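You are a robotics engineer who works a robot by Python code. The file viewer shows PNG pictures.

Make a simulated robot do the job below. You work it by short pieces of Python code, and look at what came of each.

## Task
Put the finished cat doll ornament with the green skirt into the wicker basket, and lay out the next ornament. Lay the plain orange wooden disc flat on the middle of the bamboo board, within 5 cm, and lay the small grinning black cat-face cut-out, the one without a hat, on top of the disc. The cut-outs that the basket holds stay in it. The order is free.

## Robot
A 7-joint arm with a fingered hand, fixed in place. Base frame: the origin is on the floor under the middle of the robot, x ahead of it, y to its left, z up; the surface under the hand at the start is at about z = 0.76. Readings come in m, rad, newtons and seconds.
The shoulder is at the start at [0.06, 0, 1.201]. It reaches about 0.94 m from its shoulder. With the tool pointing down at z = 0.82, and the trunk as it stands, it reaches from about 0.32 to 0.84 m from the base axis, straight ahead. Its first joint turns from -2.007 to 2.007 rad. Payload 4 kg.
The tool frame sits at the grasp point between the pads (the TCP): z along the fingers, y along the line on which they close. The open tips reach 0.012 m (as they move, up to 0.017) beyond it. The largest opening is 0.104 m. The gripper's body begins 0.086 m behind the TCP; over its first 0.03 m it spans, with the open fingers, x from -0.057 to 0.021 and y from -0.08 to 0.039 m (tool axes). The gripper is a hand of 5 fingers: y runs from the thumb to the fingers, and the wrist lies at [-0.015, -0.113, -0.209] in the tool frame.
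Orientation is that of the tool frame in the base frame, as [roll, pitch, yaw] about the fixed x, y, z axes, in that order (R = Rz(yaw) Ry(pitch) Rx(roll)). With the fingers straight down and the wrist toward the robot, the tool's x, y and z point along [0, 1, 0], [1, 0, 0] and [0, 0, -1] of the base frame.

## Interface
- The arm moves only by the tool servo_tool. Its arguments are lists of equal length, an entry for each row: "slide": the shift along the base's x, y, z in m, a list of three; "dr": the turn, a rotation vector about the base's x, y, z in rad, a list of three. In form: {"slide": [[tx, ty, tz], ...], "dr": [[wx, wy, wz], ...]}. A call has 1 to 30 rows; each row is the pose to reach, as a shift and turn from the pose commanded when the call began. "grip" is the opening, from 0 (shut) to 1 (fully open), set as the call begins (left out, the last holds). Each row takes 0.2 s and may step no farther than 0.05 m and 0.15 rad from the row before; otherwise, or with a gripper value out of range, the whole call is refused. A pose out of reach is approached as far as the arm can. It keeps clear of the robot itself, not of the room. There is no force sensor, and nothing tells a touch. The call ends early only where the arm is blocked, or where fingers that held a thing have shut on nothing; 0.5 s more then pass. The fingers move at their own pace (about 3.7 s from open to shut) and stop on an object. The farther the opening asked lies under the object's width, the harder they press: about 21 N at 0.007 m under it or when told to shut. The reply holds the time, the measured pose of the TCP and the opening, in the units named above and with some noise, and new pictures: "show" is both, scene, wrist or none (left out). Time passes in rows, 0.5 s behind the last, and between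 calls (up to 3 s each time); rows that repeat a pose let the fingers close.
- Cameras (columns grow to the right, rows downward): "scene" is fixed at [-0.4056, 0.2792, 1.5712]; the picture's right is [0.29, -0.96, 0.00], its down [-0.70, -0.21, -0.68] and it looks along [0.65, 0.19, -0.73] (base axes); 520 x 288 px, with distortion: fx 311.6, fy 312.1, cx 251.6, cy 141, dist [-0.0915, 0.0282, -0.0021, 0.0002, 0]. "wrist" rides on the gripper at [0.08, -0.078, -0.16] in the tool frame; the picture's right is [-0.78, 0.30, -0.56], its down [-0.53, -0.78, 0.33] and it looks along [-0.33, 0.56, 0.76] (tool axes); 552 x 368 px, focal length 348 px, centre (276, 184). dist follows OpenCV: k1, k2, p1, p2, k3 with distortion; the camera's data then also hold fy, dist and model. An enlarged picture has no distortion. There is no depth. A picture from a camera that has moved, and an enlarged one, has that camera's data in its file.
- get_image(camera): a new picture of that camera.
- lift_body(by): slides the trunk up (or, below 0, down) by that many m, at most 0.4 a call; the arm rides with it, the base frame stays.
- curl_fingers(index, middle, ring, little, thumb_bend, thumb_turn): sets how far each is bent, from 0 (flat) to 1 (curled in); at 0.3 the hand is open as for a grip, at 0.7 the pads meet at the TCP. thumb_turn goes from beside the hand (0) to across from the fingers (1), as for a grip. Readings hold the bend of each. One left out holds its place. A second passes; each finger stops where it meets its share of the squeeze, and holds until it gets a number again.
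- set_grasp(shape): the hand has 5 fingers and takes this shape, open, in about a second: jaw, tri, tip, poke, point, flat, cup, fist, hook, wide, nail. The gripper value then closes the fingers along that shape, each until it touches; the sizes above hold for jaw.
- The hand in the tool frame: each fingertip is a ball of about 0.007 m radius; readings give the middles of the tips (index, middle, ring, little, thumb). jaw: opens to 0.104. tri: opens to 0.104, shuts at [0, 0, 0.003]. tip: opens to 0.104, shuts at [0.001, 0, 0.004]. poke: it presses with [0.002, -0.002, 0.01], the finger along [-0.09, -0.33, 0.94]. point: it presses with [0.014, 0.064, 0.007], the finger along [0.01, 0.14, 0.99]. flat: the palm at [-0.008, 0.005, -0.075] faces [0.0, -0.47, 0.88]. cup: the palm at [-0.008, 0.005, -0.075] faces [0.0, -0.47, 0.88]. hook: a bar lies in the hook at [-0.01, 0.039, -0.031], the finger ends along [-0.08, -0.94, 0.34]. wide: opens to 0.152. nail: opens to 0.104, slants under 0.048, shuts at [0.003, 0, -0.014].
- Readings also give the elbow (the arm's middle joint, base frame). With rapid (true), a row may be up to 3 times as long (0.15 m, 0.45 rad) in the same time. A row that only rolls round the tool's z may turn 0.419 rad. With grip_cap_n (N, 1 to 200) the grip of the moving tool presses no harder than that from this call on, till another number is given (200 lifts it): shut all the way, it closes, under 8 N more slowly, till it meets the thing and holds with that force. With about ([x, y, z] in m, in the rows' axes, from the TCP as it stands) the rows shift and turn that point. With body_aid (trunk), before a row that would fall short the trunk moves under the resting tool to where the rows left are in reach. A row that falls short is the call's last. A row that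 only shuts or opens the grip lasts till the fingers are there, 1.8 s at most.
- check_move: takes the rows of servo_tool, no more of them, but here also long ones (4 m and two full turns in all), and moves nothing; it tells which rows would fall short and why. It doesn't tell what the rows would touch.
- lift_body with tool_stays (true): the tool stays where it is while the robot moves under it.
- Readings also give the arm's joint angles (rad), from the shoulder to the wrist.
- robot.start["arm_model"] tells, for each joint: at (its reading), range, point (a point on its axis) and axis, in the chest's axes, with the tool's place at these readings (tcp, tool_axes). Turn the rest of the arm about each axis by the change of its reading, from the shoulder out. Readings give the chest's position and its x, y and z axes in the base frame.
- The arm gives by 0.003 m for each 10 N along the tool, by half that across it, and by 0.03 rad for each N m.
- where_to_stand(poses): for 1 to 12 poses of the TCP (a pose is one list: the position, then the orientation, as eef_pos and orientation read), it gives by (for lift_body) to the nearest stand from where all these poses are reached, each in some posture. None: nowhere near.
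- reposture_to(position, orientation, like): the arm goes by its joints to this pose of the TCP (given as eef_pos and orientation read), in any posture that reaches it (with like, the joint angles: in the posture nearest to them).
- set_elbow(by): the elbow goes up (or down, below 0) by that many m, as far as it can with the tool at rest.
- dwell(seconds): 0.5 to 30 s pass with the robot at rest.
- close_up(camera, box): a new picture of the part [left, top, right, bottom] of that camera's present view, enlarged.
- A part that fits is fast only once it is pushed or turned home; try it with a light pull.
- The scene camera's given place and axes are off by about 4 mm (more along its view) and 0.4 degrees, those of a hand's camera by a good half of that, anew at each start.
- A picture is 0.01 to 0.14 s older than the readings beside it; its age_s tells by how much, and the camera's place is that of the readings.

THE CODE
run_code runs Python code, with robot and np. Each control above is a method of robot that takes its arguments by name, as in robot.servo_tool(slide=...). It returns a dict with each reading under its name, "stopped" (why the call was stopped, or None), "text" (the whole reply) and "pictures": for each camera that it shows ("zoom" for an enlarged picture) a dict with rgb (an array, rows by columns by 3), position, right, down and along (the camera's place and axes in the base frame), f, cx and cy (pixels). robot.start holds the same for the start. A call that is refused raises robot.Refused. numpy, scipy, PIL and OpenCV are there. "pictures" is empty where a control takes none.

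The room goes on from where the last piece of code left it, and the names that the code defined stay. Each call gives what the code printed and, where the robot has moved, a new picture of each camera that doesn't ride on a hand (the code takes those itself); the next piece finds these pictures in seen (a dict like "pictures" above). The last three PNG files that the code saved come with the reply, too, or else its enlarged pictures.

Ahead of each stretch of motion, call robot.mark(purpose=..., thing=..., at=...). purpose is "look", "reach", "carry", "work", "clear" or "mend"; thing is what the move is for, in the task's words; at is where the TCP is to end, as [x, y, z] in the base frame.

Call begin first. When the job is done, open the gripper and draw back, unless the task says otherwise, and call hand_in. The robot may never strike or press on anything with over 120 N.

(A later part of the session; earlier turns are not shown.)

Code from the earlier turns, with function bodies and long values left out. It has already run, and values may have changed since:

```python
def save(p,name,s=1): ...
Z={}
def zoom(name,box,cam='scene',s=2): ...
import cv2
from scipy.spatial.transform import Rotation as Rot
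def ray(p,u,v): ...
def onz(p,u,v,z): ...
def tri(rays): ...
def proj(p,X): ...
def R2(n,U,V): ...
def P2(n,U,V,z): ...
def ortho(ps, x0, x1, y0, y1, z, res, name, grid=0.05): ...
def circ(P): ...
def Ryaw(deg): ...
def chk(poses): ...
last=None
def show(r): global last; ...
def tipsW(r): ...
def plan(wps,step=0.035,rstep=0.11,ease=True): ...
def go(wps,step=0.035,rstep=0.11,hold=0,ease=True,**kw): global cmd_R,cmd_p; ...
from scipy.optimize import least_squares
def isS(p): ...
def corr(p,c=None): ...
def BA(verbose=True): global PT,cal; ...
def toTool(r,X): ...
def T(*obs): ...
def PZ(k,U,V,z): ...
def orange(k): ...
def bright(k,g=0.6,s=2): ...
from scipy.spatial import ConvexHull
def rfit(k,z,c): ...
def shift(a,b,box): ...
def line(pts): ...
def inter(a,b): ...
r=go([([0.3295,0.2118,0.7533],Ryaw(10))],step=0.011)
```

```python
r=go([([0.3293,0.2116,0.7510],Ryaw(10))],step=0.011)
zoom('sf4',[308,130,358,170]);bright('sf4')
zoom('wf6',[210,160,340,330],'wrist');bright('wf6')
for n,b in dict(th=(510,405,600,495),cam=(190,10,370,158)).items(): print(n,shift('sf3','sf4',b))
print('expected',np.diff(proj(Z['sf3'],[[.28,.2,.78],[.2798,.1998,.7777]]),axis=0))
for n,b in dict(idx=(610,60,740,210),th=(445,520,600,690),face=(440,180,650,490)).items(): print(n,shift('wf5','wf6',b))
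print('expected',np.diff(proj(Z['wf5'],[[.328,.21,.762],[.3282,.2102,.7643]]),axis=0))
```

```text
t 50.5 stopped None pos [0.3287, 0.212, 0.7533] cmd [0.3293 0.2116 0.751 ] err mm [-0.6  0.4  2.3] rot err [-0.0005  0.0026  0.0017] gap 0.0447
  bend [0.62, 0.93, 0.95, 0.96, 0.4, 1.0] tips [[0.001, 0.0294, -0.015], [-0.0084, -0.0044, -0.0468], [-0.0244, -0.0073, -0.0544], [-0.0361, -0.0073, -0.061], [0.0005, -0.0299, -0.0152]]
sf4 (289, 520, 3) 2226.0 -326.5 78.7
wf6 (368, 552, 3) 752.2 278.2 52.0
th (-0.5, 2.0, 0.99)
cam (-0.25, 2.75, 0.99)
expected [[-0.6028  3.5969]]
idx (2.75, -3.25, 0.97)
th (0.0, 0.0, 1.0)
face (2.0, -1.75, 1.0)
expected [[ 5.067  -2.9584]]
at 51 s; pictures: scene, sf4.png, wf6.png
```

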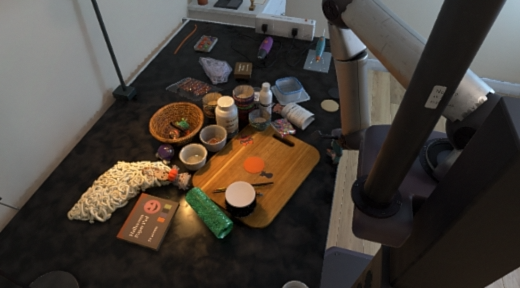

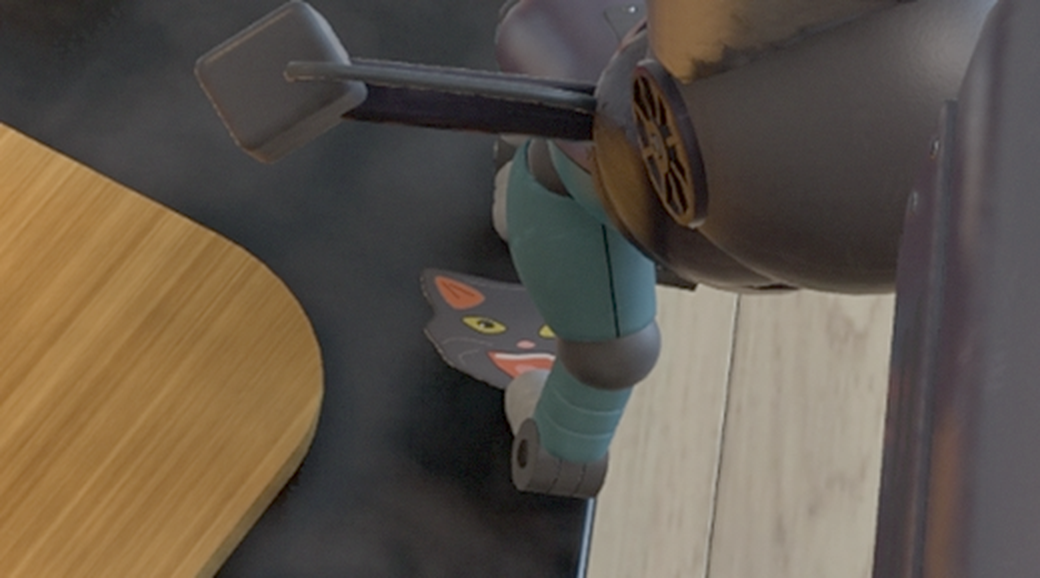

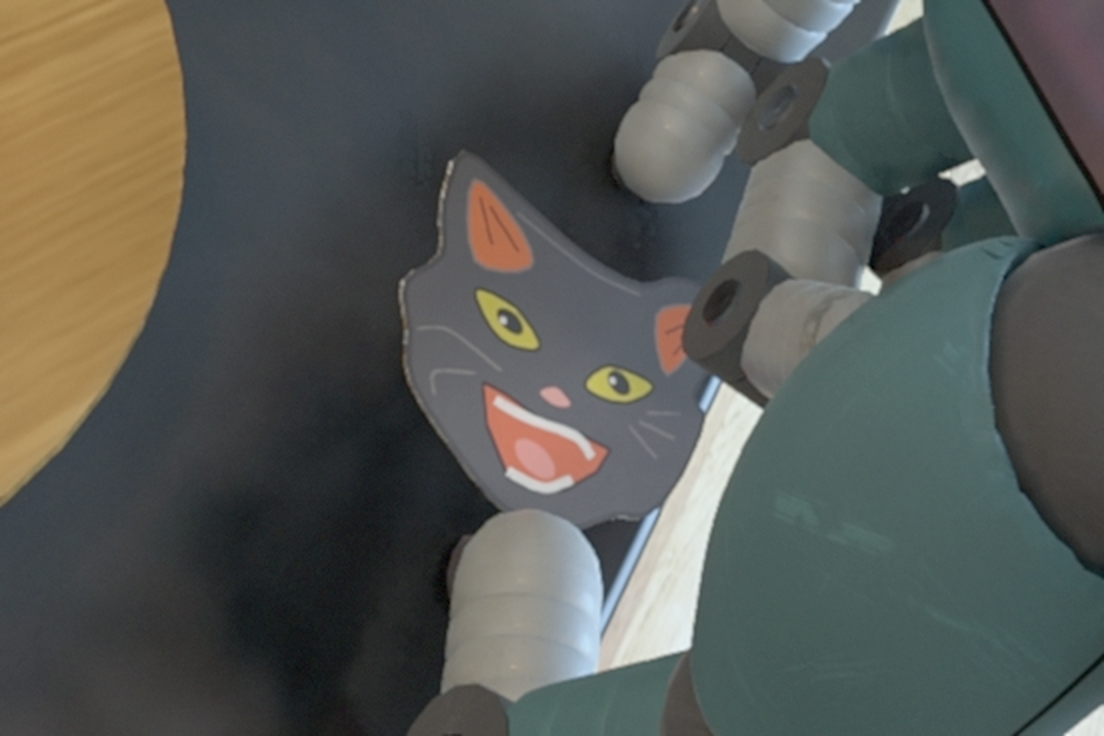

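```python
r=robot.servo_tool(slide=[[0,0,0]],dr=[[0,0,0]],grip=0,grip_cap_n=5);show(r)
zoom('sf5',[308,130,358,170]);bright('sf5')
zoom('wf7',[210,160,340,330],'wrist');bright('wf7')
```

```text
t 52.0 stopped None pos [0.3287, 0.2124, 0.7516] cmd [0.3293 0.2116 0.751 ] err mm [-0.6  0.8  0.6] rot err [-0.0005  0.0026  0.0017] gap 0.0289
  bend [0.72, 0.97, 0.99, 0.99, 0.5, 1.0] tips [[0.0028, 0.019, -0.0149], [-0.009, -0.004, -0.0529], [-0.0253, -0.0068, -0.0605], [-0.0364, -0.0079, -0.0659], [0.0015, -0.0219, -0.0161]]
sf5 (289, 520, 3) 2226.0 -326.5 78.7
wf7 (368, 552, 3) 752.2 278.2 52.0
at 52 s; pictures: scene, sf5.png, wf7.png
```

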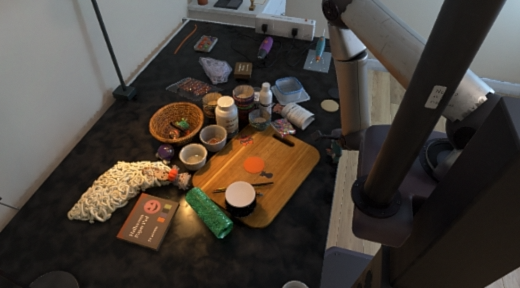

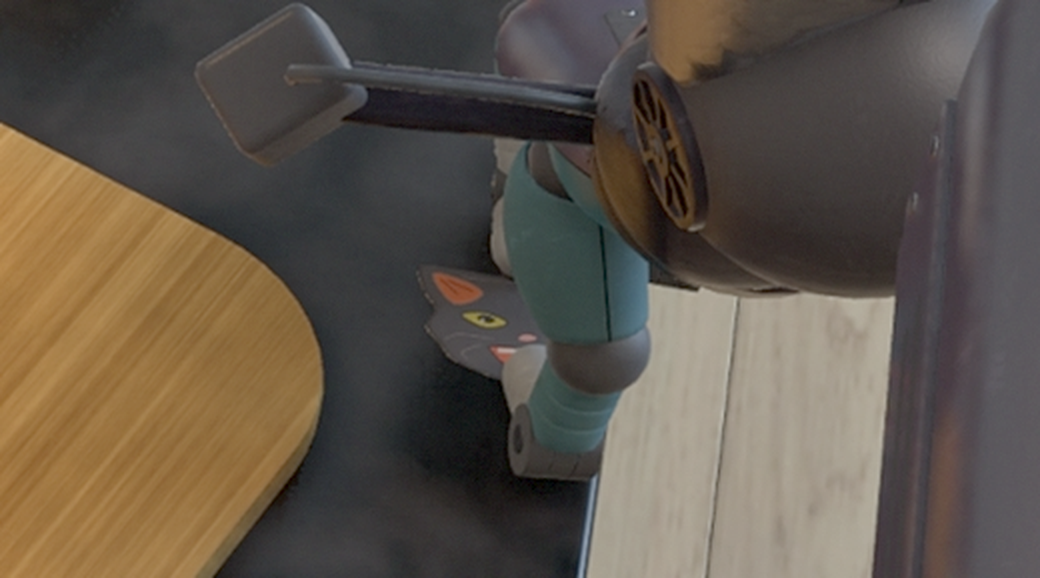

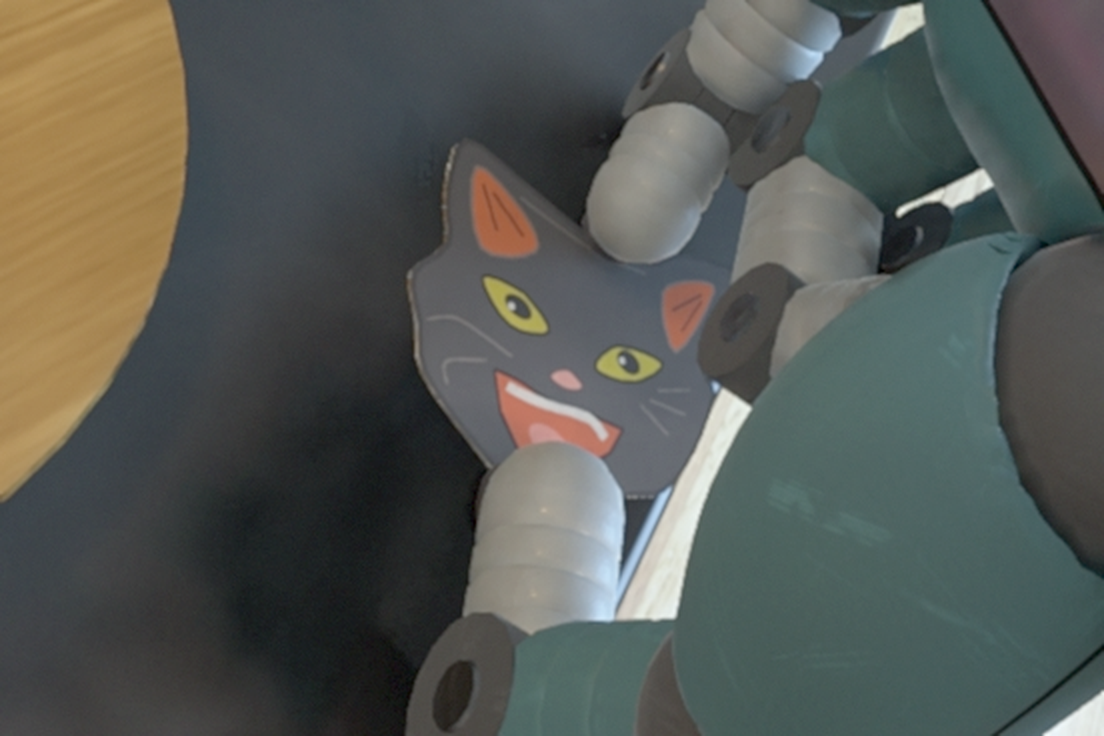

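```python
robot.mark(purpose='carry',thing='small grinning black cat-face cut-out',at=[0.195,0.454,0.768])
r=go([([0.3293,0.2120,0.759],Ryaw(10)),([0.327,0.219,0.776],Ryaw(10))],step=0.006)
zoom('sf6',[303,125,353,165]);bright('sf6')
zoom('wf8',[210,160,340,330],'wrist');bright('wf8')
zoom('sdisc_b',[233,150,281,180])
```

```text
t 53.0 stopped stopped in row 4: the held thing left the tool; the commanded pose is now the measured one pos [0.329, 0.2128, 0.7639] cmd [0.327 0.219 0.776] err mm [  2.   -6.2 -12.1] rot err [-0.0005  0.0026  0.0017] gap 0.0081
  bend [0.74, 0.93, 0.95, 0.96, 0.5, 1.0] tips [[0.0033, 0.0085, -0.0125], [-0.009, -0.0041, -0.0485], [-0.025, -0.0068, -0.0558], [-0.0361, -0.0082, -0.0624], [0.0024, -0.0131, -0.0147]]
clock: 53.0
eef_pos: [0.329, 0.2128, 0.7639]
orientation: [-3.139, 0.0, 1.747]
finger_gap: 0.0081
shape: nail
bend: [0.74, 0.93, 0.95, 0.96, 0.5, 1.0]
fingertips: [[0.0033, 0.0085, -0.0125], [-0.009, -0.0041, -0.0485], [-0.025, -0.0068, -0.0558], [-0.0361, -0.0082, -0.0624], [0.0024, -0.0131, -0.0147]]
joint angles: [-0.955, 1.255, -0.098, 2.166, 0.469, -0.822, 0.353]
elbow: [0.2517, 0.2706, 1.3095]
joints allow a turn about the tool's z of: [5.411, -6.283]
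trunk travel left (down, up): [-0.78, 0.21]
chest position: [0.0008, 0.0023, 1.201]
chest axes: [[1.0, 0.0, -0.0009], [0.0, 1.0, -0.0018], [0.0009, 0.0018, 1.0]]
stopped in row 4: the held thing left the tool; the commanded pose is now the measured one
sf6 (289, 520, 3) 2230.9 -291.2 114.8
wf8 (368, 552, 3) 752.2 278.2 52.0
sdisc_b (289, 520, 3) 2987.9 207.9 -86.0
at 53 s; pictures: scene, sf6.png, wf8.png, sdisc_b.png
```

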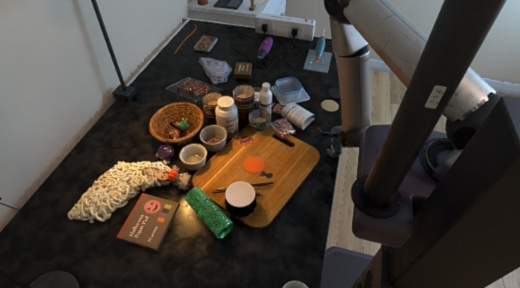

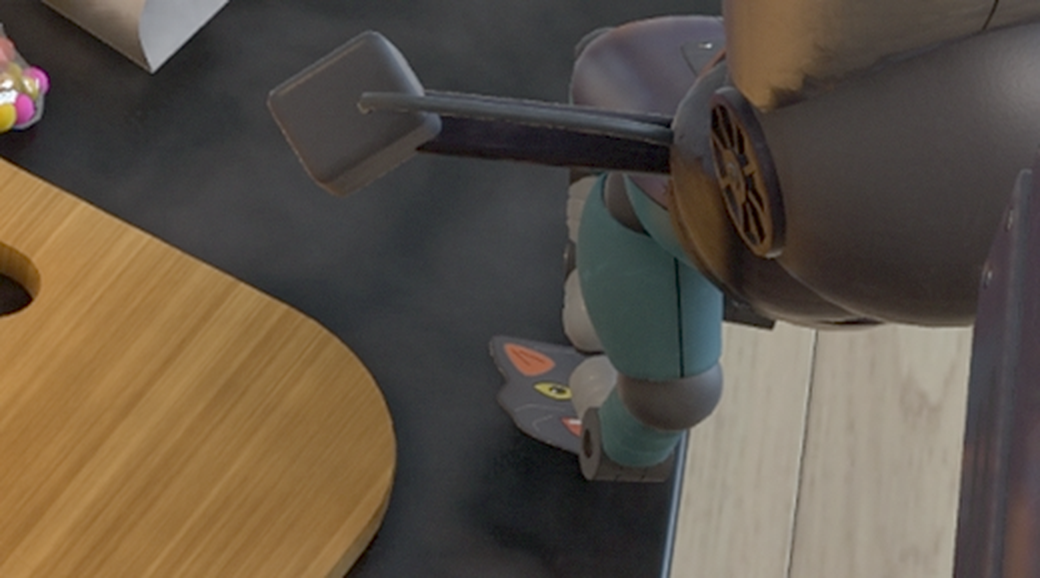

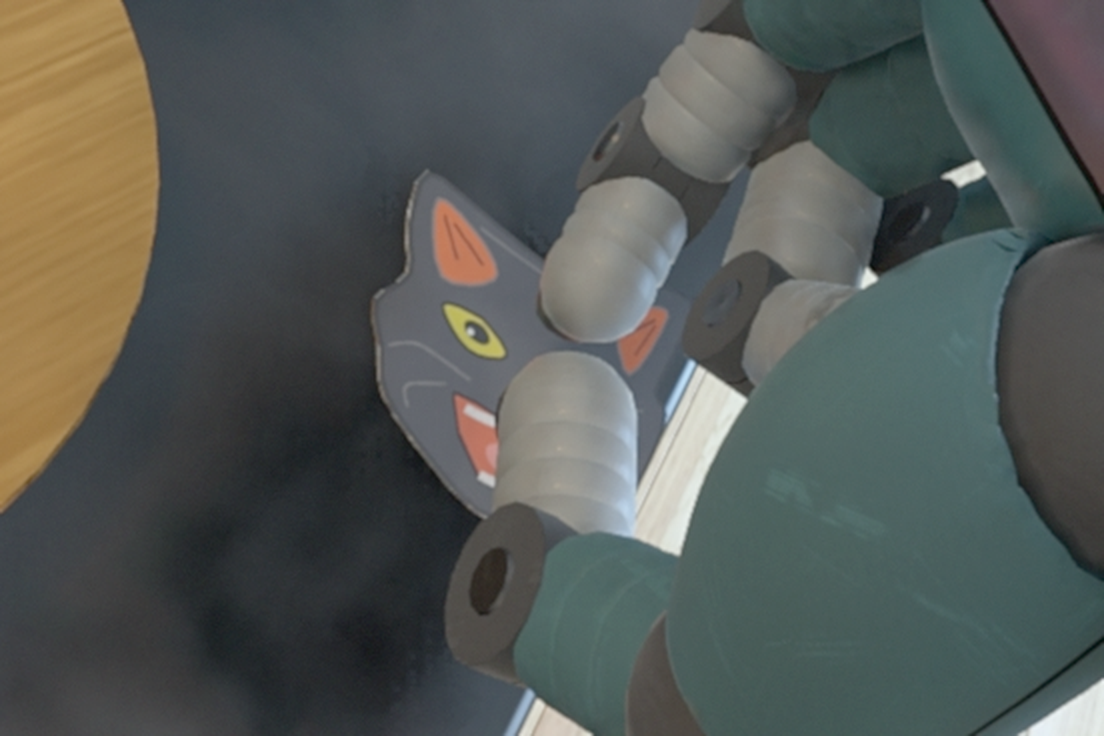

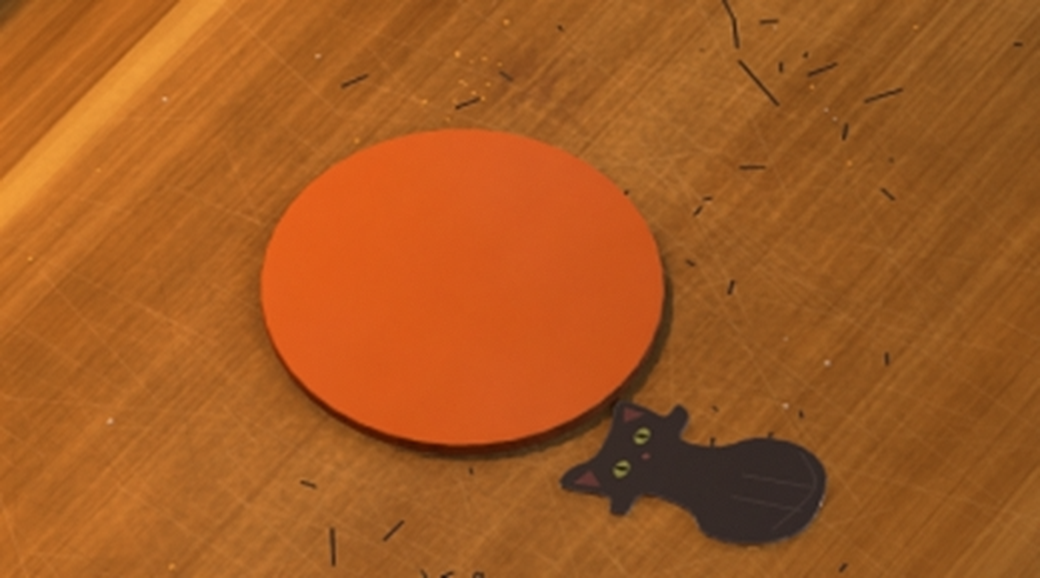

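```python
cmd_p=np.array([0.329,0.2128,0.7639])
zoom('sf7',[308,130,358,170]);bright('sf7')
def gray(k,f=2): return cv2.resize(cv2.cvtColor((255*(Z[k]['rgb']/255.)**.6).astype(np.uint8),cv2.COLOR_RGB2GRAY),None,fx=f,fy=f,interpolation=cv2.INTER_CUBIC)
def col(k,f=4): return cv2.resize((255*(Z[k]['rgb']/255.)**.6).astype(np.uint8),None,fx=f,fy=f,interpolation=cv2.INTER_CUBIC)
def track(a,b,pts,h=22,S=60):
    A=col(a);B=col(b);out=[]
    for U,V in pts:
        u,v=int(2*U),int(2*V);t=A[v-2*h:v+2*h,u-2*h:u+2*h]
        v0=max(0,v-2*h-2*S);u0=max(0,u-2*h-2*S)
        m=cv2.matchTemplate(B[v0:v+2*h+2*S,u0:u+2*h+2*S],t,cv2.TM_CCOEFF_NORMED);_,q,_,p=cv2.minMaxLoc(m)
        out.append(((u0+p[0]+2*h)/2,(v0+p[1]+2*h)/2,q))
    return np.array(out)
pw=[(484,200),(508,255),(507,320),(618,384),(555,397),(500,400),(590,450),(668,345)]
ps=[(458,291),(484,325),(500,358)]
tw=track('wf6','wf7',pw);ts=track('sf2','sf5',ps,h=12,S=15);print(tw,ts)
XW=np.array([PZ('wf6',*q,0.762) for q in pw]);XS=np.array([PZ('sf2',*q,0.762) for q in ps]);c0=np.array([0.329,0.211,0.762])
cam=corr(Z['wf6']);cam=dict(cam,position=cam['position']-[0,0,0.0008])
def res(x):
    f=lambda X:(X-c0)@Rot.from_rotvec(x[3:]).as_matrix().T+c0+x[:3]
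    return np.r_[(proj(cam,f(XW))*2-tw[:,:2]).ravel(),(proj(corr(Z['sf2']),f(XS))*2-ts[:,:2]).ravel()]
so=least_squares(res,np.zeros(6),loss='soft_l1',x_scale=[.001]*3+[.05]*3);print(so.x[:3]*1000,np.degrees(so.x[3:]),so.fun.round(1))
zoom('n1',[245,200,315,290],'wrist');bright('n1',0.5)
```

```text
sf7 (289, 520, 3) 2226.0 -326.5 78.7
[[487.     186.       0.9907]
 [512.5    240.5      0.9814]
 [515.5    305.5      0.9912]
 [627.5    363.5      0.9836]
 [566.     380.       0.9923]
 [512.5    385.5      0.9925]
 [603.     431.5      0.9845]
 [675.5    321.       0.7347]] [[456.5    287.       0.9805]
 [484.5    320.       0.9813]
 [501.5    352.       0.9538]]
[ 2.584   0.0862 -0.4232] [-0.4003 -0.3391  2.9202] [-0.   1.   0.8  0.2 -0.3  0.2  0.2 -0.3  0.1 -0.3 -0.5  0.2 -0.1 -1.2
 -0.2  0.7 -0.4 -0.7 -0.4 -0.5  0.7  0. ]
n1 (368, 552, 3) 1420.8 259.6 -65.4
at 53 s; pictures: sf7.png, n1.png
```

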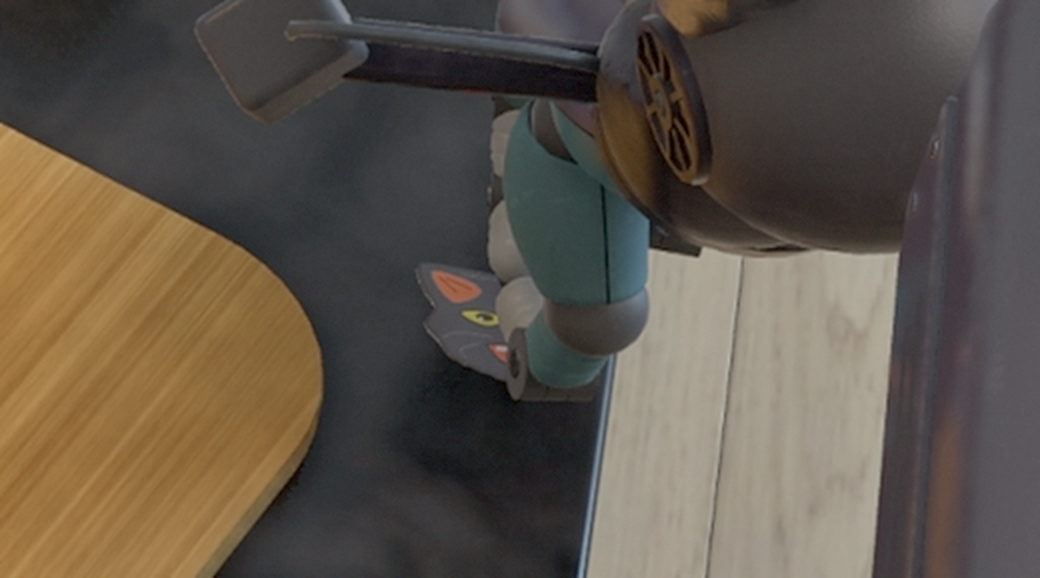

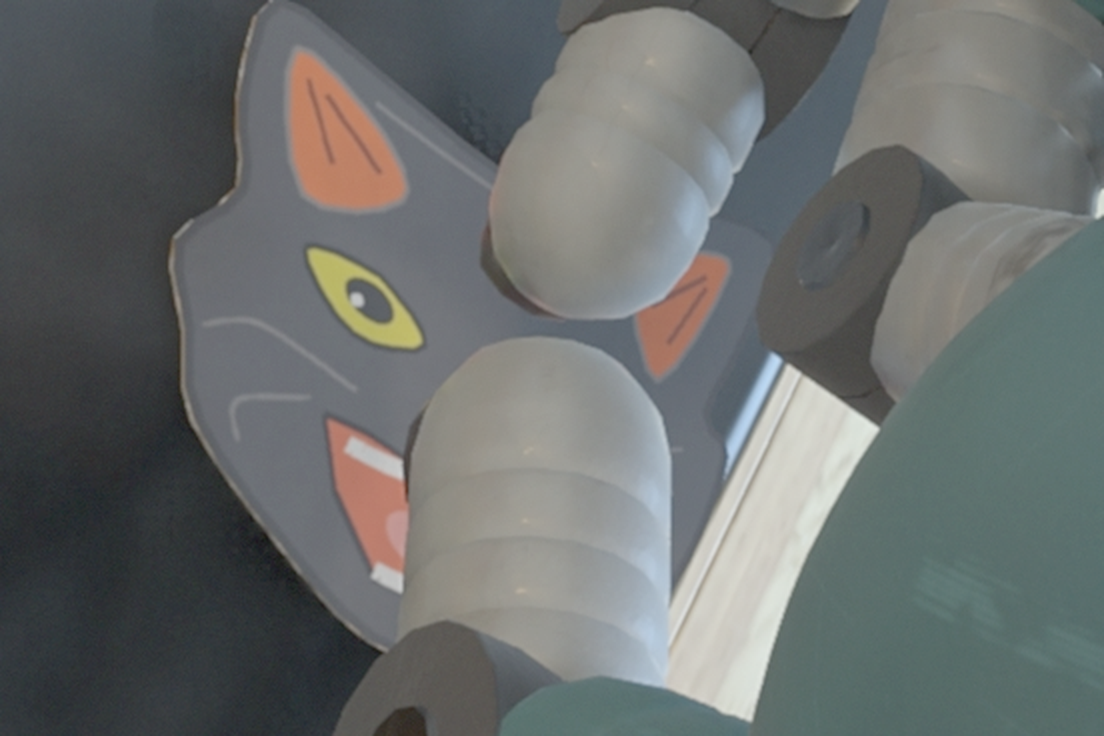

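```python
robot.mark(purpose='mend',thing='small grinning black cat-face cut-out',at=[0.3278,0.211,0.7492])
r=robot.servo_tool(slide=[[0,0,0]],dr=[[0,0,0]],grip=0.39);show(r)
r=go([([0.3278,0.211,0.758],Ryaw(11)),([0.3278,0.211,0.7492],Ryaw(11))],step=0.006)
zoom('sf8',[308,130,358,170]);bright('sf8')
zoom('wf9',[210,160,340,330],'wrist');bright('wf9')
for k in ('sf4','sf5','sf8'): print(k,shift('sf3',k,(190,10,370,158)),shift('sf3',k,(620,50,720,230)))
```

```text
t 54.0 stopped None pos [0.3289, 0.2129, 0.764] cmd [0.329  0.2128 0.7639] err mm [-0.1  0.1  0.1] rot err [-0.0005  0.0026  0.0017] gap 0.0397
  bend [0.64, 0.93, 0.95, 0.96, 0.43, 1.0] tips [[0.002, 0.0269, -0.0142], [-0.0086, -0.0039, -0.047], [-0.025, -0.0068, -0.0558], [-0.0361, -0.0082, -0.0624], [0.001, -0.0284, -0.0139]]
t 55.2 stopped None pos [0.3289, 0.2122, 0.7531] cmd [0.3278 0.211  0.7492] err mm [1.1 1.2 3.9] rot err [ 0.0011 -0.0004 -0.0018] gap 0.0416
  bend [0.65, 0.93, 0.95, 0.96, 0.43, 1.0] tips [[0.0016, 0.0268, -0.0148], [-0.0086, -0.0039, -0.047], [-0.025, -0.0068, -0.0558], [-0.0361, -0.0082, -0.0624], [0.0008, -0.0275, -0.015]]
sf8 (289, 520, 3) 2226.0 -326.5 78.7
wf9 (368, 552, 3) 752.2 278.2 52.0
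sf4 (-0.25, 2.75, 0.99) (-0.5, 3.0, 0.97)
sf5 (-0.25, 4.5, 0.98) (-0.5, 4.75, 0.98)
sf8 (2.25, 7.5, 0.98) (3.5, 6.25, 0.96)
at 55 s; pictures: scene, sf8.png, wf9.png
```

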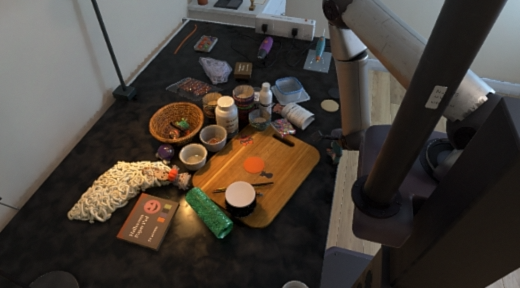

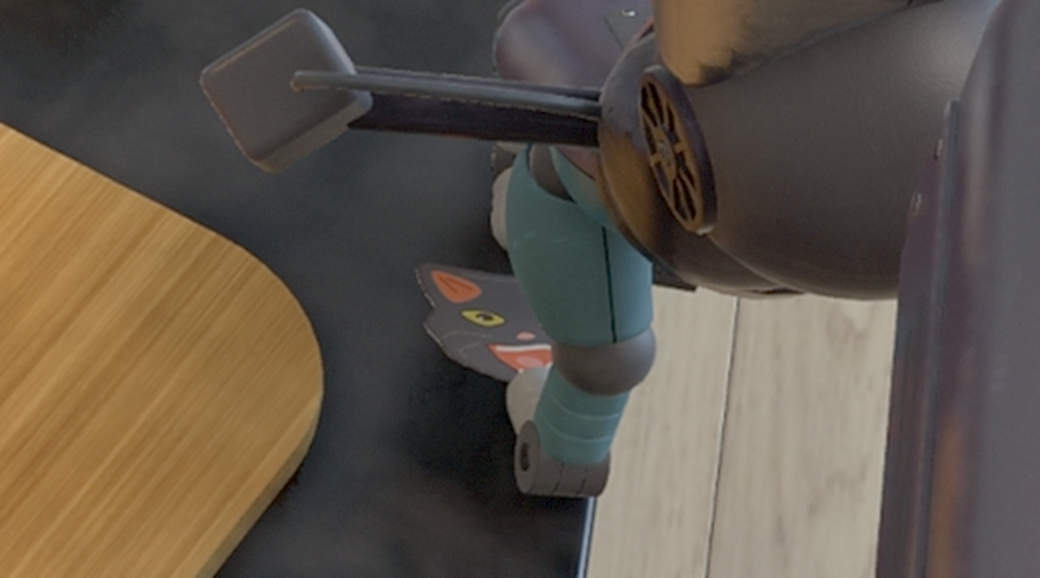

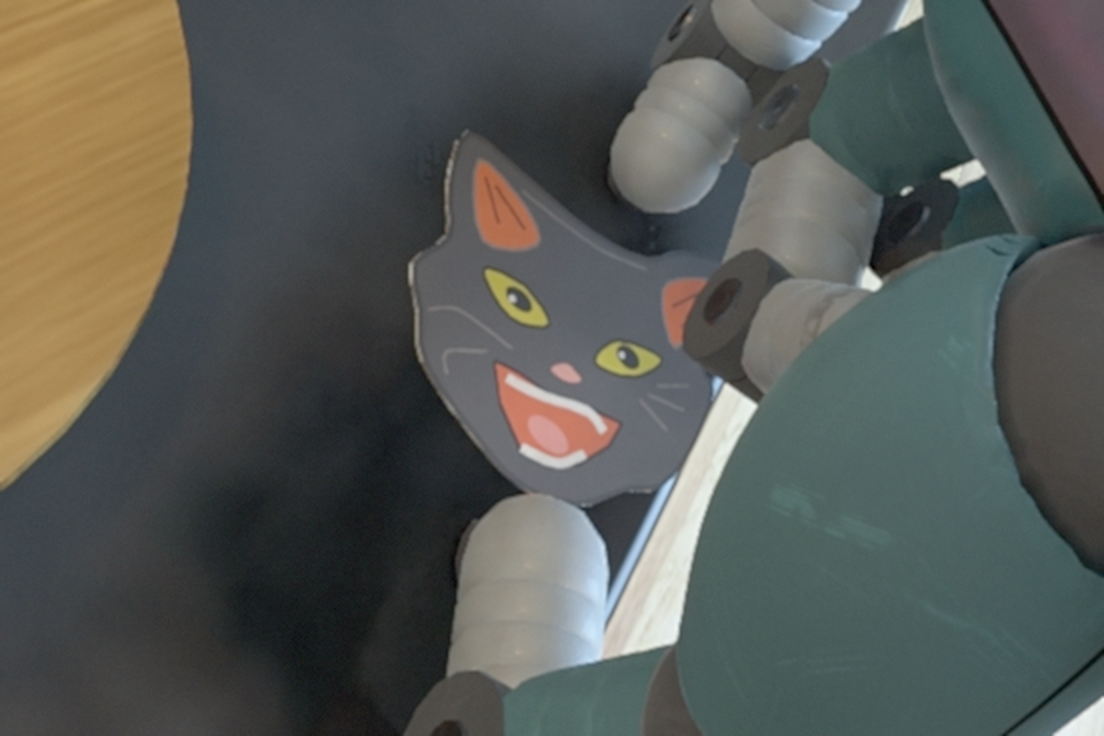

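```python
r=robot.servo_tool(slide=[[0,0,0]],dr=[[0,0,0]],grip=0,grip_cap_n=7);show(r)
zoom('sf9',[308,130,358,170]);bright('sf9')
zoom('wf10',[210,160,340,330],'wrist');bright('wf10')
for k in ('sf8','sf9'): print(k,shift('sf3',k,(190,10,370,158)),shift('sf3',k,(620,50,720,230)))
print(shift('wf9','wf10',(60,100,230,480)))
zoom('n2',[240,185,320,295],'wrist');bright('n2',0.5)
```

```text
t 56.7 stopped None pos [0.3284, 0.2124, 0.7518] cmd [0.3278 0.211  0.7492] err mm [0.6 1.4 2.6] rot err [ 0.0007  0.0018 -0.0018] gap 0.0348
  bend [0.7, 0.97, 0.99, 1.0, 0.48, 1.0] tips [[0.0018, 0.0235, -0.0145], [-0.0097, -0.0032, -0.053], [-0.0251, -0.0071, -0.0605], [-0.0356, -0.0073, -0.0668], [0.0011, -0.0249, -0.0146]]
sf9 (289, 520, 3) 2226.0 -326.5 78.7
wf10 (368, 552, 3) 752.2 278.2 52.0
sf8 (2.25, 7.5, 0.98) (3.5, 6.25, 0.96)
sf9 (0.75, 7.75, 0.98) (1.75, 6.25, 0.97)
(3.75, 1.5, 1.0)
n2 (368, 552, 3) 1162.5 262.6 -3.3
at 57 s; pictures: scene, sf9.png, wf10.png, n2.png
```

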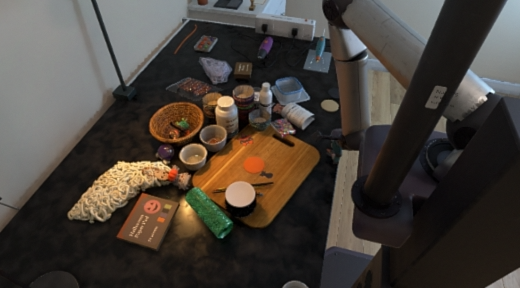

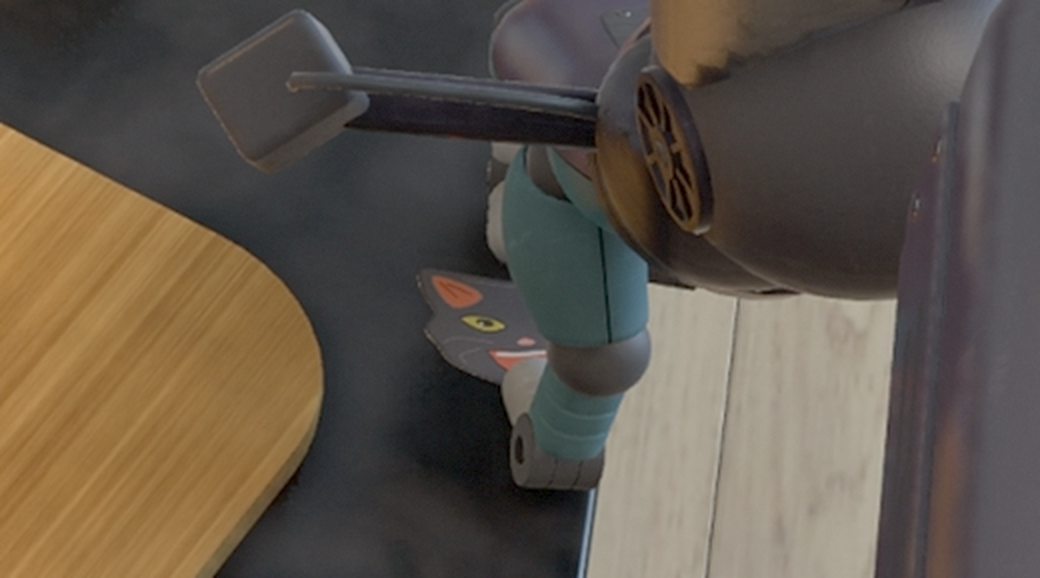

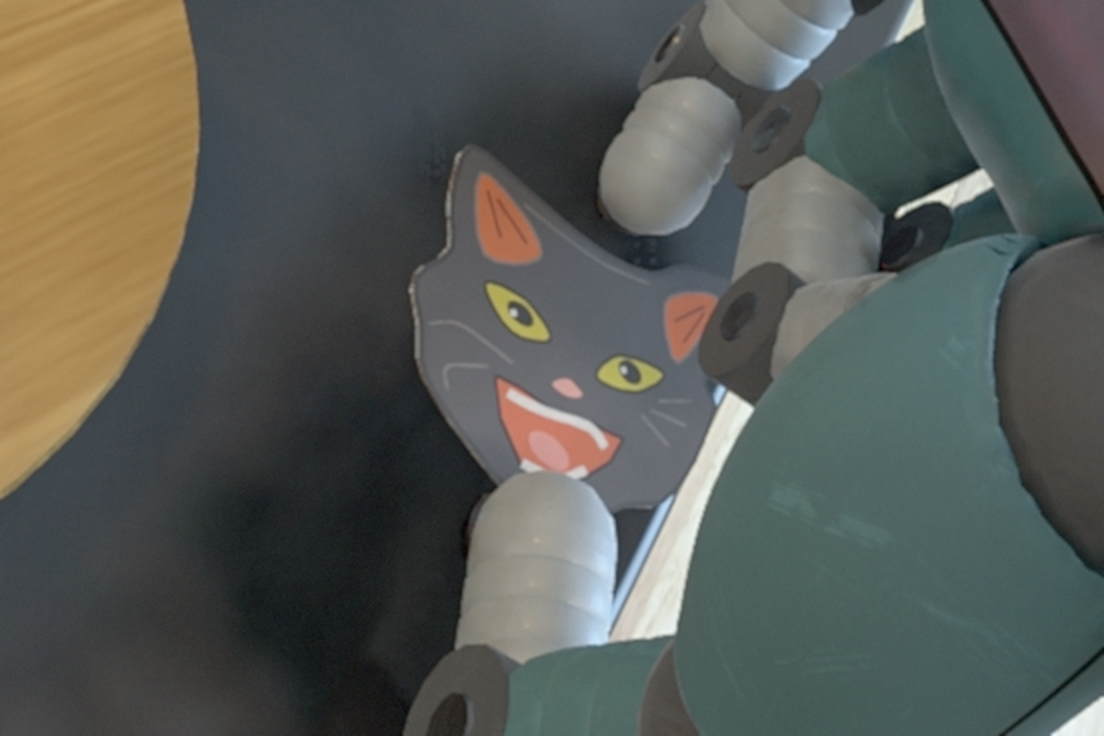

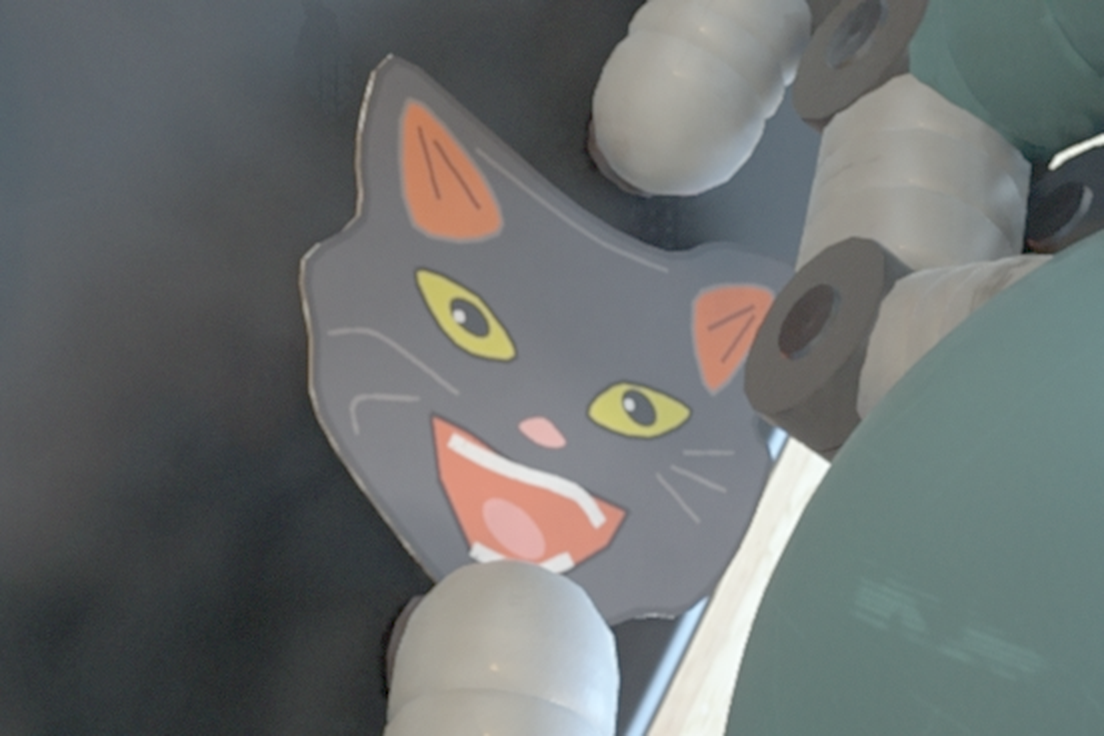

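```python
robot.mark(purpose='carry',thing='small grinning black cat-face cut-out',at=[0.195,0.454,0.768])
r=go([([0.3278,0.2113,0.758],Ryaw(11)),([0.327,0.216,0.772],Ryaw(11))],step=0.006)
zoom('sf10',[308,130,358,170]);bright('sf10')
zoom('wf11',[210,160,340,330],'wrist');bright('wf11')
```

```text
t 58.0 stopped stopped in row 5: the held thing left the tool; the commanded pose is now the measured one pos [0.3271, 0.2142, 0.7672] cmd [0.327 0.216 0.772] err mm [ 0.1 -1.8 -4.8] rot err [-0.003   0.0051 -0.0008] gap 0.0152
  bend [0.73, 0.93, 0.95, 0.96, 0.5, 1.0] tips [[0.0026, 0.0131, -0.0137], [-0.0087, -0.0036, -0.0473], [-0.0252, -0.0068, -0.0544], [-0.0365, -0.0089, -0.0626], [0.0032, -0.016, -0.0152]]
clock: 58.0
eef_pos: [0.3271, 0.2142, 0.7672]
orientation: [-3.136, 0.002, 1.762]
finger_gap: 0.0152
shape: nail
bend: [0.73, 0.93, 0.95, 0.96, 0.5, 1.0]
fingertips: [[0.0026, 0.0131, -0.0137], [-0.0087, -0.0036, -0.0473], [-0.0252, -0.0068, -0.0544], [-0.0365, -0.0089, -0.0626], [0.0032, -0.016, -0.0152]]
joint angles: [-0.955, 1.243, -0.096, 2.176, 0.461, -0.824, 0.344]
elbow: [0.2538, 0.2697, 1.3125]
joints allow a turn about the tool's z of: [5.411, -6.283]
trunk travel left (down, up): [-0.78, 0.21]
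chest position: [0.0007, 0.0027, 1.201]
chest axes: [[1.0, 0.0, -0.0009], [0.0, 1.0, -0.0019], [0.0009, 0.0019, 1.0]]
stopped in row 5: the held thing left the tool; the commanded pose is now the measured one
sf10 (289, 520, 3) 2226.0 -326.5 78.7
wf11 (368, 552, 3) 752.2 278.2 52.0
at 58 s; pictures: scene, sf10.png, wf11.png
```

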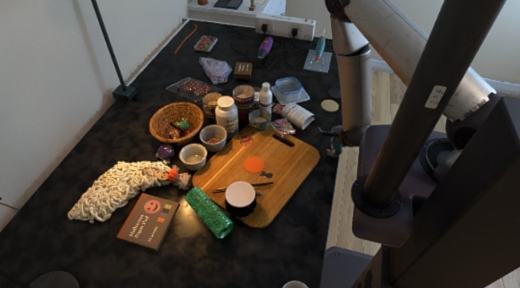

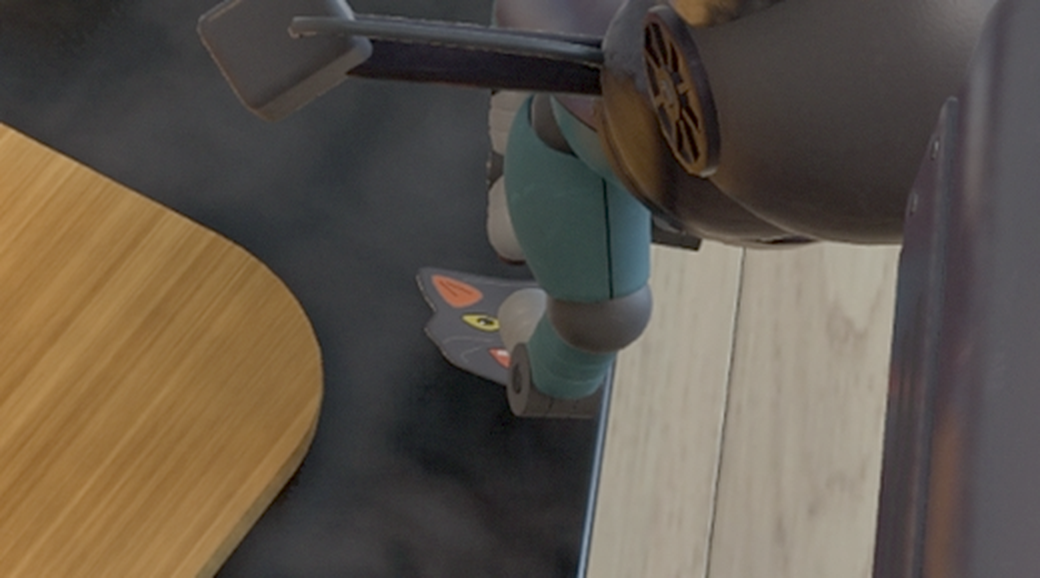

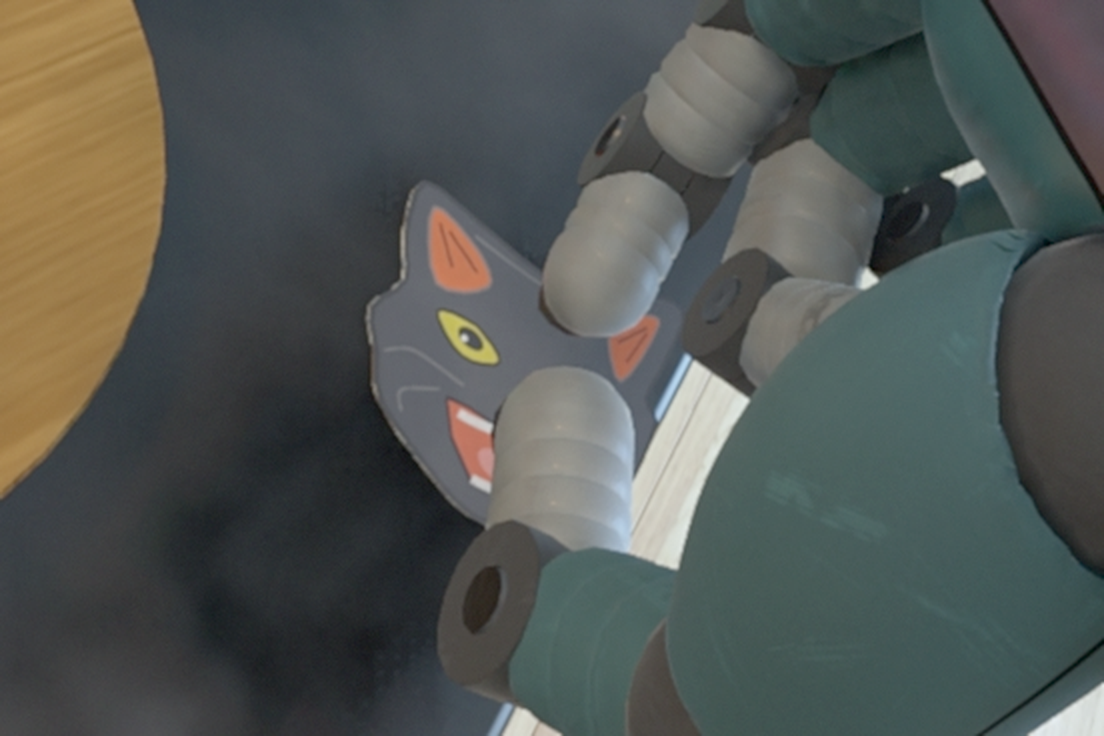

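```python
cmd_p=np.array([0.3271,0.2142,0.7672]);cmd_R=Rot.from_euler('xyz',[-3.138,0.001,1.762]).as_matrix()
def Rp(psi,phi):
    a,b=np.radians([psi,phi]);h=np.array([np.cos(a),np.sin(a),0]);U=np.array([0,0,1.])
    z=np.cos(b)*h-np.sin(b)*U;y=np.sin(b)*h+np.cos(b)*U;return np.c_[np.cross(y,z),y,z]
for psi in (90,75,60):
    print('psi',psi)
    chk([([0.33,0.20,0.81],Rp(20,85)),([0.333,0.14,0.80],Rp(psi-20,50)),([0.333,0.16,0.76],Rp(psi,30)),([0.333,0.183,0.737],Rp(psi,30)),([0.333,0.168,0.737],Rp(psi,30)),([0.333,0.18,0.768],Rp(psi,30)),([0.32,0.2,0.83],Rp(psi,35)),([0.195,0.44,0.85],Rp(psi,48)),([0.195,0.45,0.808],Rp(psi,48))])
AM=robot.start['arm_model']
def FK(q,chest=np.array([0.0007,0.0027,1.201])):
    Rm=np.eye(3);t=np.zeros(3);pts=[]
    for i in range(7):
        p=np.array(AM['point'][i]);pts.append(Rm@p+t+chest)
        Ri=Rot.from_rotvec(np.array(AM['axis'][i])*(q[i]-AM['at'][i])).as_matrix()
        t=t+Rm@(p-Ri@p);Rm=Rm@Ri
    return Rm@np.array(AM['tcp'])+t+chest,Rm@np.array(AM['tool_axes']).T,np.array(pts)
q0=np.array(last['joint angles']);print(FK(q0)[0])
rg=np.array(AM['range'])
def IK(p,R,q):
    f=lambda x:np.r_[FK(x)[0]-p,0.3*Rot.from_matrix(FK(x)[1]@R.T).as_rotvec(),0.002*(x-q)]
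    return least_squares(f,q,bounds=(rg[:,0],rg[:,1])).x
for psi in (90,75,60):
    q=q0
    for s_ in np.linspace(0.1,1,10): q=IK(np.array([0.333,0.17,0.74]),Rp(10+(psi-10)*s_,90-60*s_),q)
    print(psi,q,FK(q)[2][[3,5]])
```

```text
psi 90
every row is in reach
fingertips at the last pose, as now bent (base frame): [[0.19, 0.446, 0.823], [0.203, 0.415, 0.841], [0.219, 0.407, 0.845], [0.231, 0.401, 0.848], [0.191, 0.43, 0.812]]
psi 75
every row is in reach
fingertips at the last pose, as now bent (base frame): [[0.189, 0.447, 0.823], [0.194, 0.414, 0.841], [0.208, 0.402, 0.845], [0.218, 0.393, 0.848], [0.186, 0.432, 0.812]]
psi 60
every row is in reach
fingertips at the last pose, as now bent (base frame): [[0.189, 0.448, 0.823], [0.185, 0.415, 0.841], [0.195, 0.4, 0.845], [0.202, 0.389, 0.848], [0.182, 0.434, 0.812]]
[0.3268 0.2138 0.7697]
90 [-0.1223  1.9344 -0.3076  1.3674 -1.3941 -2.0071 -0.1162] [[ 0.3847  0.0406  1.077 ]
 [ 0.3479 -0.0679  0.7463]]
75 [-1.7368  2.7053 -0.643   1.5167  1.2335 -2.0071  1.1863] [[ 0.0356  0.1469  0.8842]
 [ 0.283  -0.0601  0.7485]]
60 [-1.6146  2.5161 -0.49    1.605   1.1394 -2.0071  1.0621] [[ 0.0511  0.2057  0.9178]
 [ 0.227  -0.0435  0.7463]]
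at 58 s; pictures: scene
```

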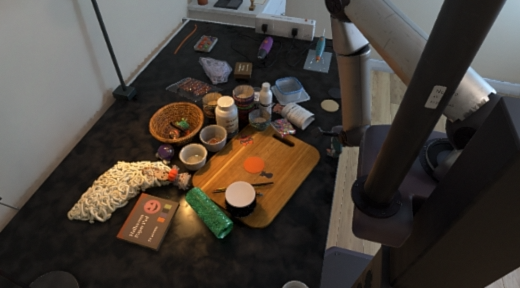

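```python
def Rq(psi,phi): return Rp(psi-180,180-phi)
wps=[([0.329,0.205,0.80],Rp(0,94)),([0.333,0.17,0.805],Rq(130,58)),([0.333,0.165,0.76],Rq(90,25))]
rest=[([0.333,0.183,0.728],Rq(90,25)),([0.333,0.168,0.728],Rq(90,25)),([0.333,0.18,0.765],Rq(90,25)),([0.32,0.2,0.83],Rq(90,30)),([0.195,0.44,0.85],Rq(90,40)),([0.195,0.44,0.80],Rq(90,40))]
chk(wps+rest)
q=q0
for row in plan(wps,0.03,0.125):
    p=cmd_p+row[:3];R=Rot.from_rotvec(row[3:]).as_matrix()@cmd_R;q=IK(p,R,q);print(q.round(2),FK(q)[2][3].round(2),p.round(3),(p+R@[.08,-.078,-.16]).round(2))
for p,R in rest:
    q=IK(np.array(p),R,q);print(q.round(2),FK(q)[2][3].round(2))
# card outline and hull centroid from the last full view
out=[(391,56),(372,78),(358,150),(357,215),(303,258),(301,300),(311,400),(370,505),(438,582),(500,625),(560,630),(615,620),(680,612),(720,578),(770,470),(757,425),(818,295),(790,262),(720,243)]
P=np.array([PZ('n2',*q_,0.7605)[:2] for q_ in out]);H=P[ConvexHull(P).vertices];M=cv2.moments((H*1000).astype(np.float32))
print(H,'centroid',M['m10']/M['m00'],M['m01']/M['m00'],'nose',PZ('n2',542,432,0.7605),'edge',PZ('n2',650,675,0.76),PZ('n2',667,675,0.76),PZ('n2',773,432,0.76),PZ('n2',786,432,0.76))
```

```text
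every row is in reach
fingertips at the last pose, as now bent (base frame): [[0.198, 0.425, 0.803], [0.185, 0.406, 0.834], [0.169, 0.402, 0.841], [0.157, 0.398, 0.847], [0.197, 0.436, 0.819]]
[-0.96  1.21 -0.1   2.18  0.5  -0.78  0.34] [0.25 0.27 1.32] [0.328 0.212 0.776] [0.24 0.28 0.94]
[-0.96  1.13 -0.1   2.21  0.58 -0.69  0.33] [0.24 0.26 1.35] [0.328 0.208 0.794] [0.25 0.28 0.96]
[-0.96  1.09 -0.11  2.2   0.67 -0.58  0.33] [0.24 0.25 1.36] [0.329 0.203 0.801] [0.27 0.29 0.97]
[-0.94  1.07 -0.13  2.19  0.75 -0.48  0.33] [0.24 0.25 1.37] [0.33  0.197 0.802] [0.29 0.28 0.97]
[-0.92  1.05 -0.14  2.17  0.81 -0.39  0.34] [0.24 0.24 1.38] [0.331 0.192 0.803] [0.31 0.28 0.98]
[-0.89  1.03 -0.16  2.16  0.86 -0.29  0.35] [0.25 0.23 1.38] [0.331 0.187 0.804] [0.33 0.27 0.98]
[-0.85  1.02 -0.17  2.14  0.91 -0.2   0.37] [0.26 0.23 1.38] [0.332 0.182 0.804] [0.35 0.26 0.98]
[-0.81  1.01 -0.18  2.13  0.94 -0.12  0.4 ] [0.26 0.21 1.39] [0.332 0.177 0.805] [0.37 0.25 0.98]
[-0.75  1.01 -0.18  2.12  0.96 -0.05  0.42] [0.28 0.2  1.39] [0.333 0.174 0.805] [0.38 0.23 0.98]
[-0.7   1.01 -0.17  2.11  0.98  0.02  0.44] [0.29 0.19 1.39] [0.333 0.171 0.805] [0.4  0.22 0.98]
[-0.63  1.01 -0.15  2.1   1.    0.07  0.45] [0.3  0.17 1.39] [0.333 0.17  0.805] [0.41 0.2  0.98]
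[-0.52  1.01 -0.09  2.09  1.02  0.08  0.45] [0.32 0.15 1.39] [0.333 0.169 0.803] [0.42 0.18 0.98]
[-0.36  1.03  0.02  2.09  1.04  0.06  0.42] [0.34 0.11 1.38] [0.333 0.168 0.799] [0.43 0.16 0.97]
[-0.17  1.08  0.16  2.09  1.02 -0.    0.41] [0.36 0.05 1.37] [0.333 0.167 0.794] [0.43 0.14 0.96]
[ 0.05  1.15  0.31  2.09  0.96 -0.07  0.41] [ 0.38 -0.01  1.34] [0.333 0.166 0.787] [0.43 0.12 0.95]
[ 0.25  1.26  0.42  2.09  0.87 -0.14  0.42] [ 0.38 -0.08  1.31] [0.333 0.165 0.779] [0.43 0.1  0.94]
[ 0.42  1.37  0.5   2.08  0.78 -0.19  0.42] [ 0.37 -0.14  1.27] [0.333 0.165 0.77 ] [0.42 0.08 0.92]
[ 0.55  1.47  0.55  2.07  0.71 -0.21  0.42] [ 0.36 -0.18  1.24] [0.333 0.165 0.763] [0.42 0.06 0.91]
[ 0.6   1.51  0.56  2.06  0.69 -0.21  0.42] [ 0.35 -0.2   1.22] [0.333 0.165 0.76 ] [0.41 0.05 0.9 ]
[ 0.57  1.63  0.57  1.98  0.66 -0.25  0.42] [ 0.35 -0.19  1.18]
[ 0.6   1.61  0.55  1.98  0.65 -0.22  0.41] [ 0.35 -0.2   1.19]
[ 0.57  1.52  0.59  2.07  0.7  -0.24  0.44] [ 0.35 -0.19  1.22]
[ 0.45  1.29  0.68  2.23  0.89 -0.34  0.52] [ 0.36 -0.15  1.3 ]
[-0.41  1.38  1.    1.95  1.34 -0.82  0.87] [0.37 0.14 1.27]
[-0.44  1.49  0.93  1.88  1.22 -0.78  0.91] [0.38 0.15 1.23]
[[0.3565 0.1981]
 [0.3434 0.2382]
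 [0.3406 0.2384]
 [0.3242 0.2347]
 [0.3215 0.233 ]
 [0.3158 0.228 ]
 [0.3126 0.2197]
 [0.3115 0.2119]
 [0.3122 0.2058]
 [0.3152 0.2012]
 [0.3233 0.1926]
 [0.3281 0.1907]
 [0.3391 0.1909]
 [0.356  0.1942]] centroid 333.3337822531146 212.70912066722175 nose [0.327  0.2106 0.7605] edge [0.3177 0.1922 0.76  ] [0.3186 0.1909 0.76  ] [0.3424 0.192  0.76  ] [0.3433 0.1908 0.76  ]
at 58 s; pictures: scene
```

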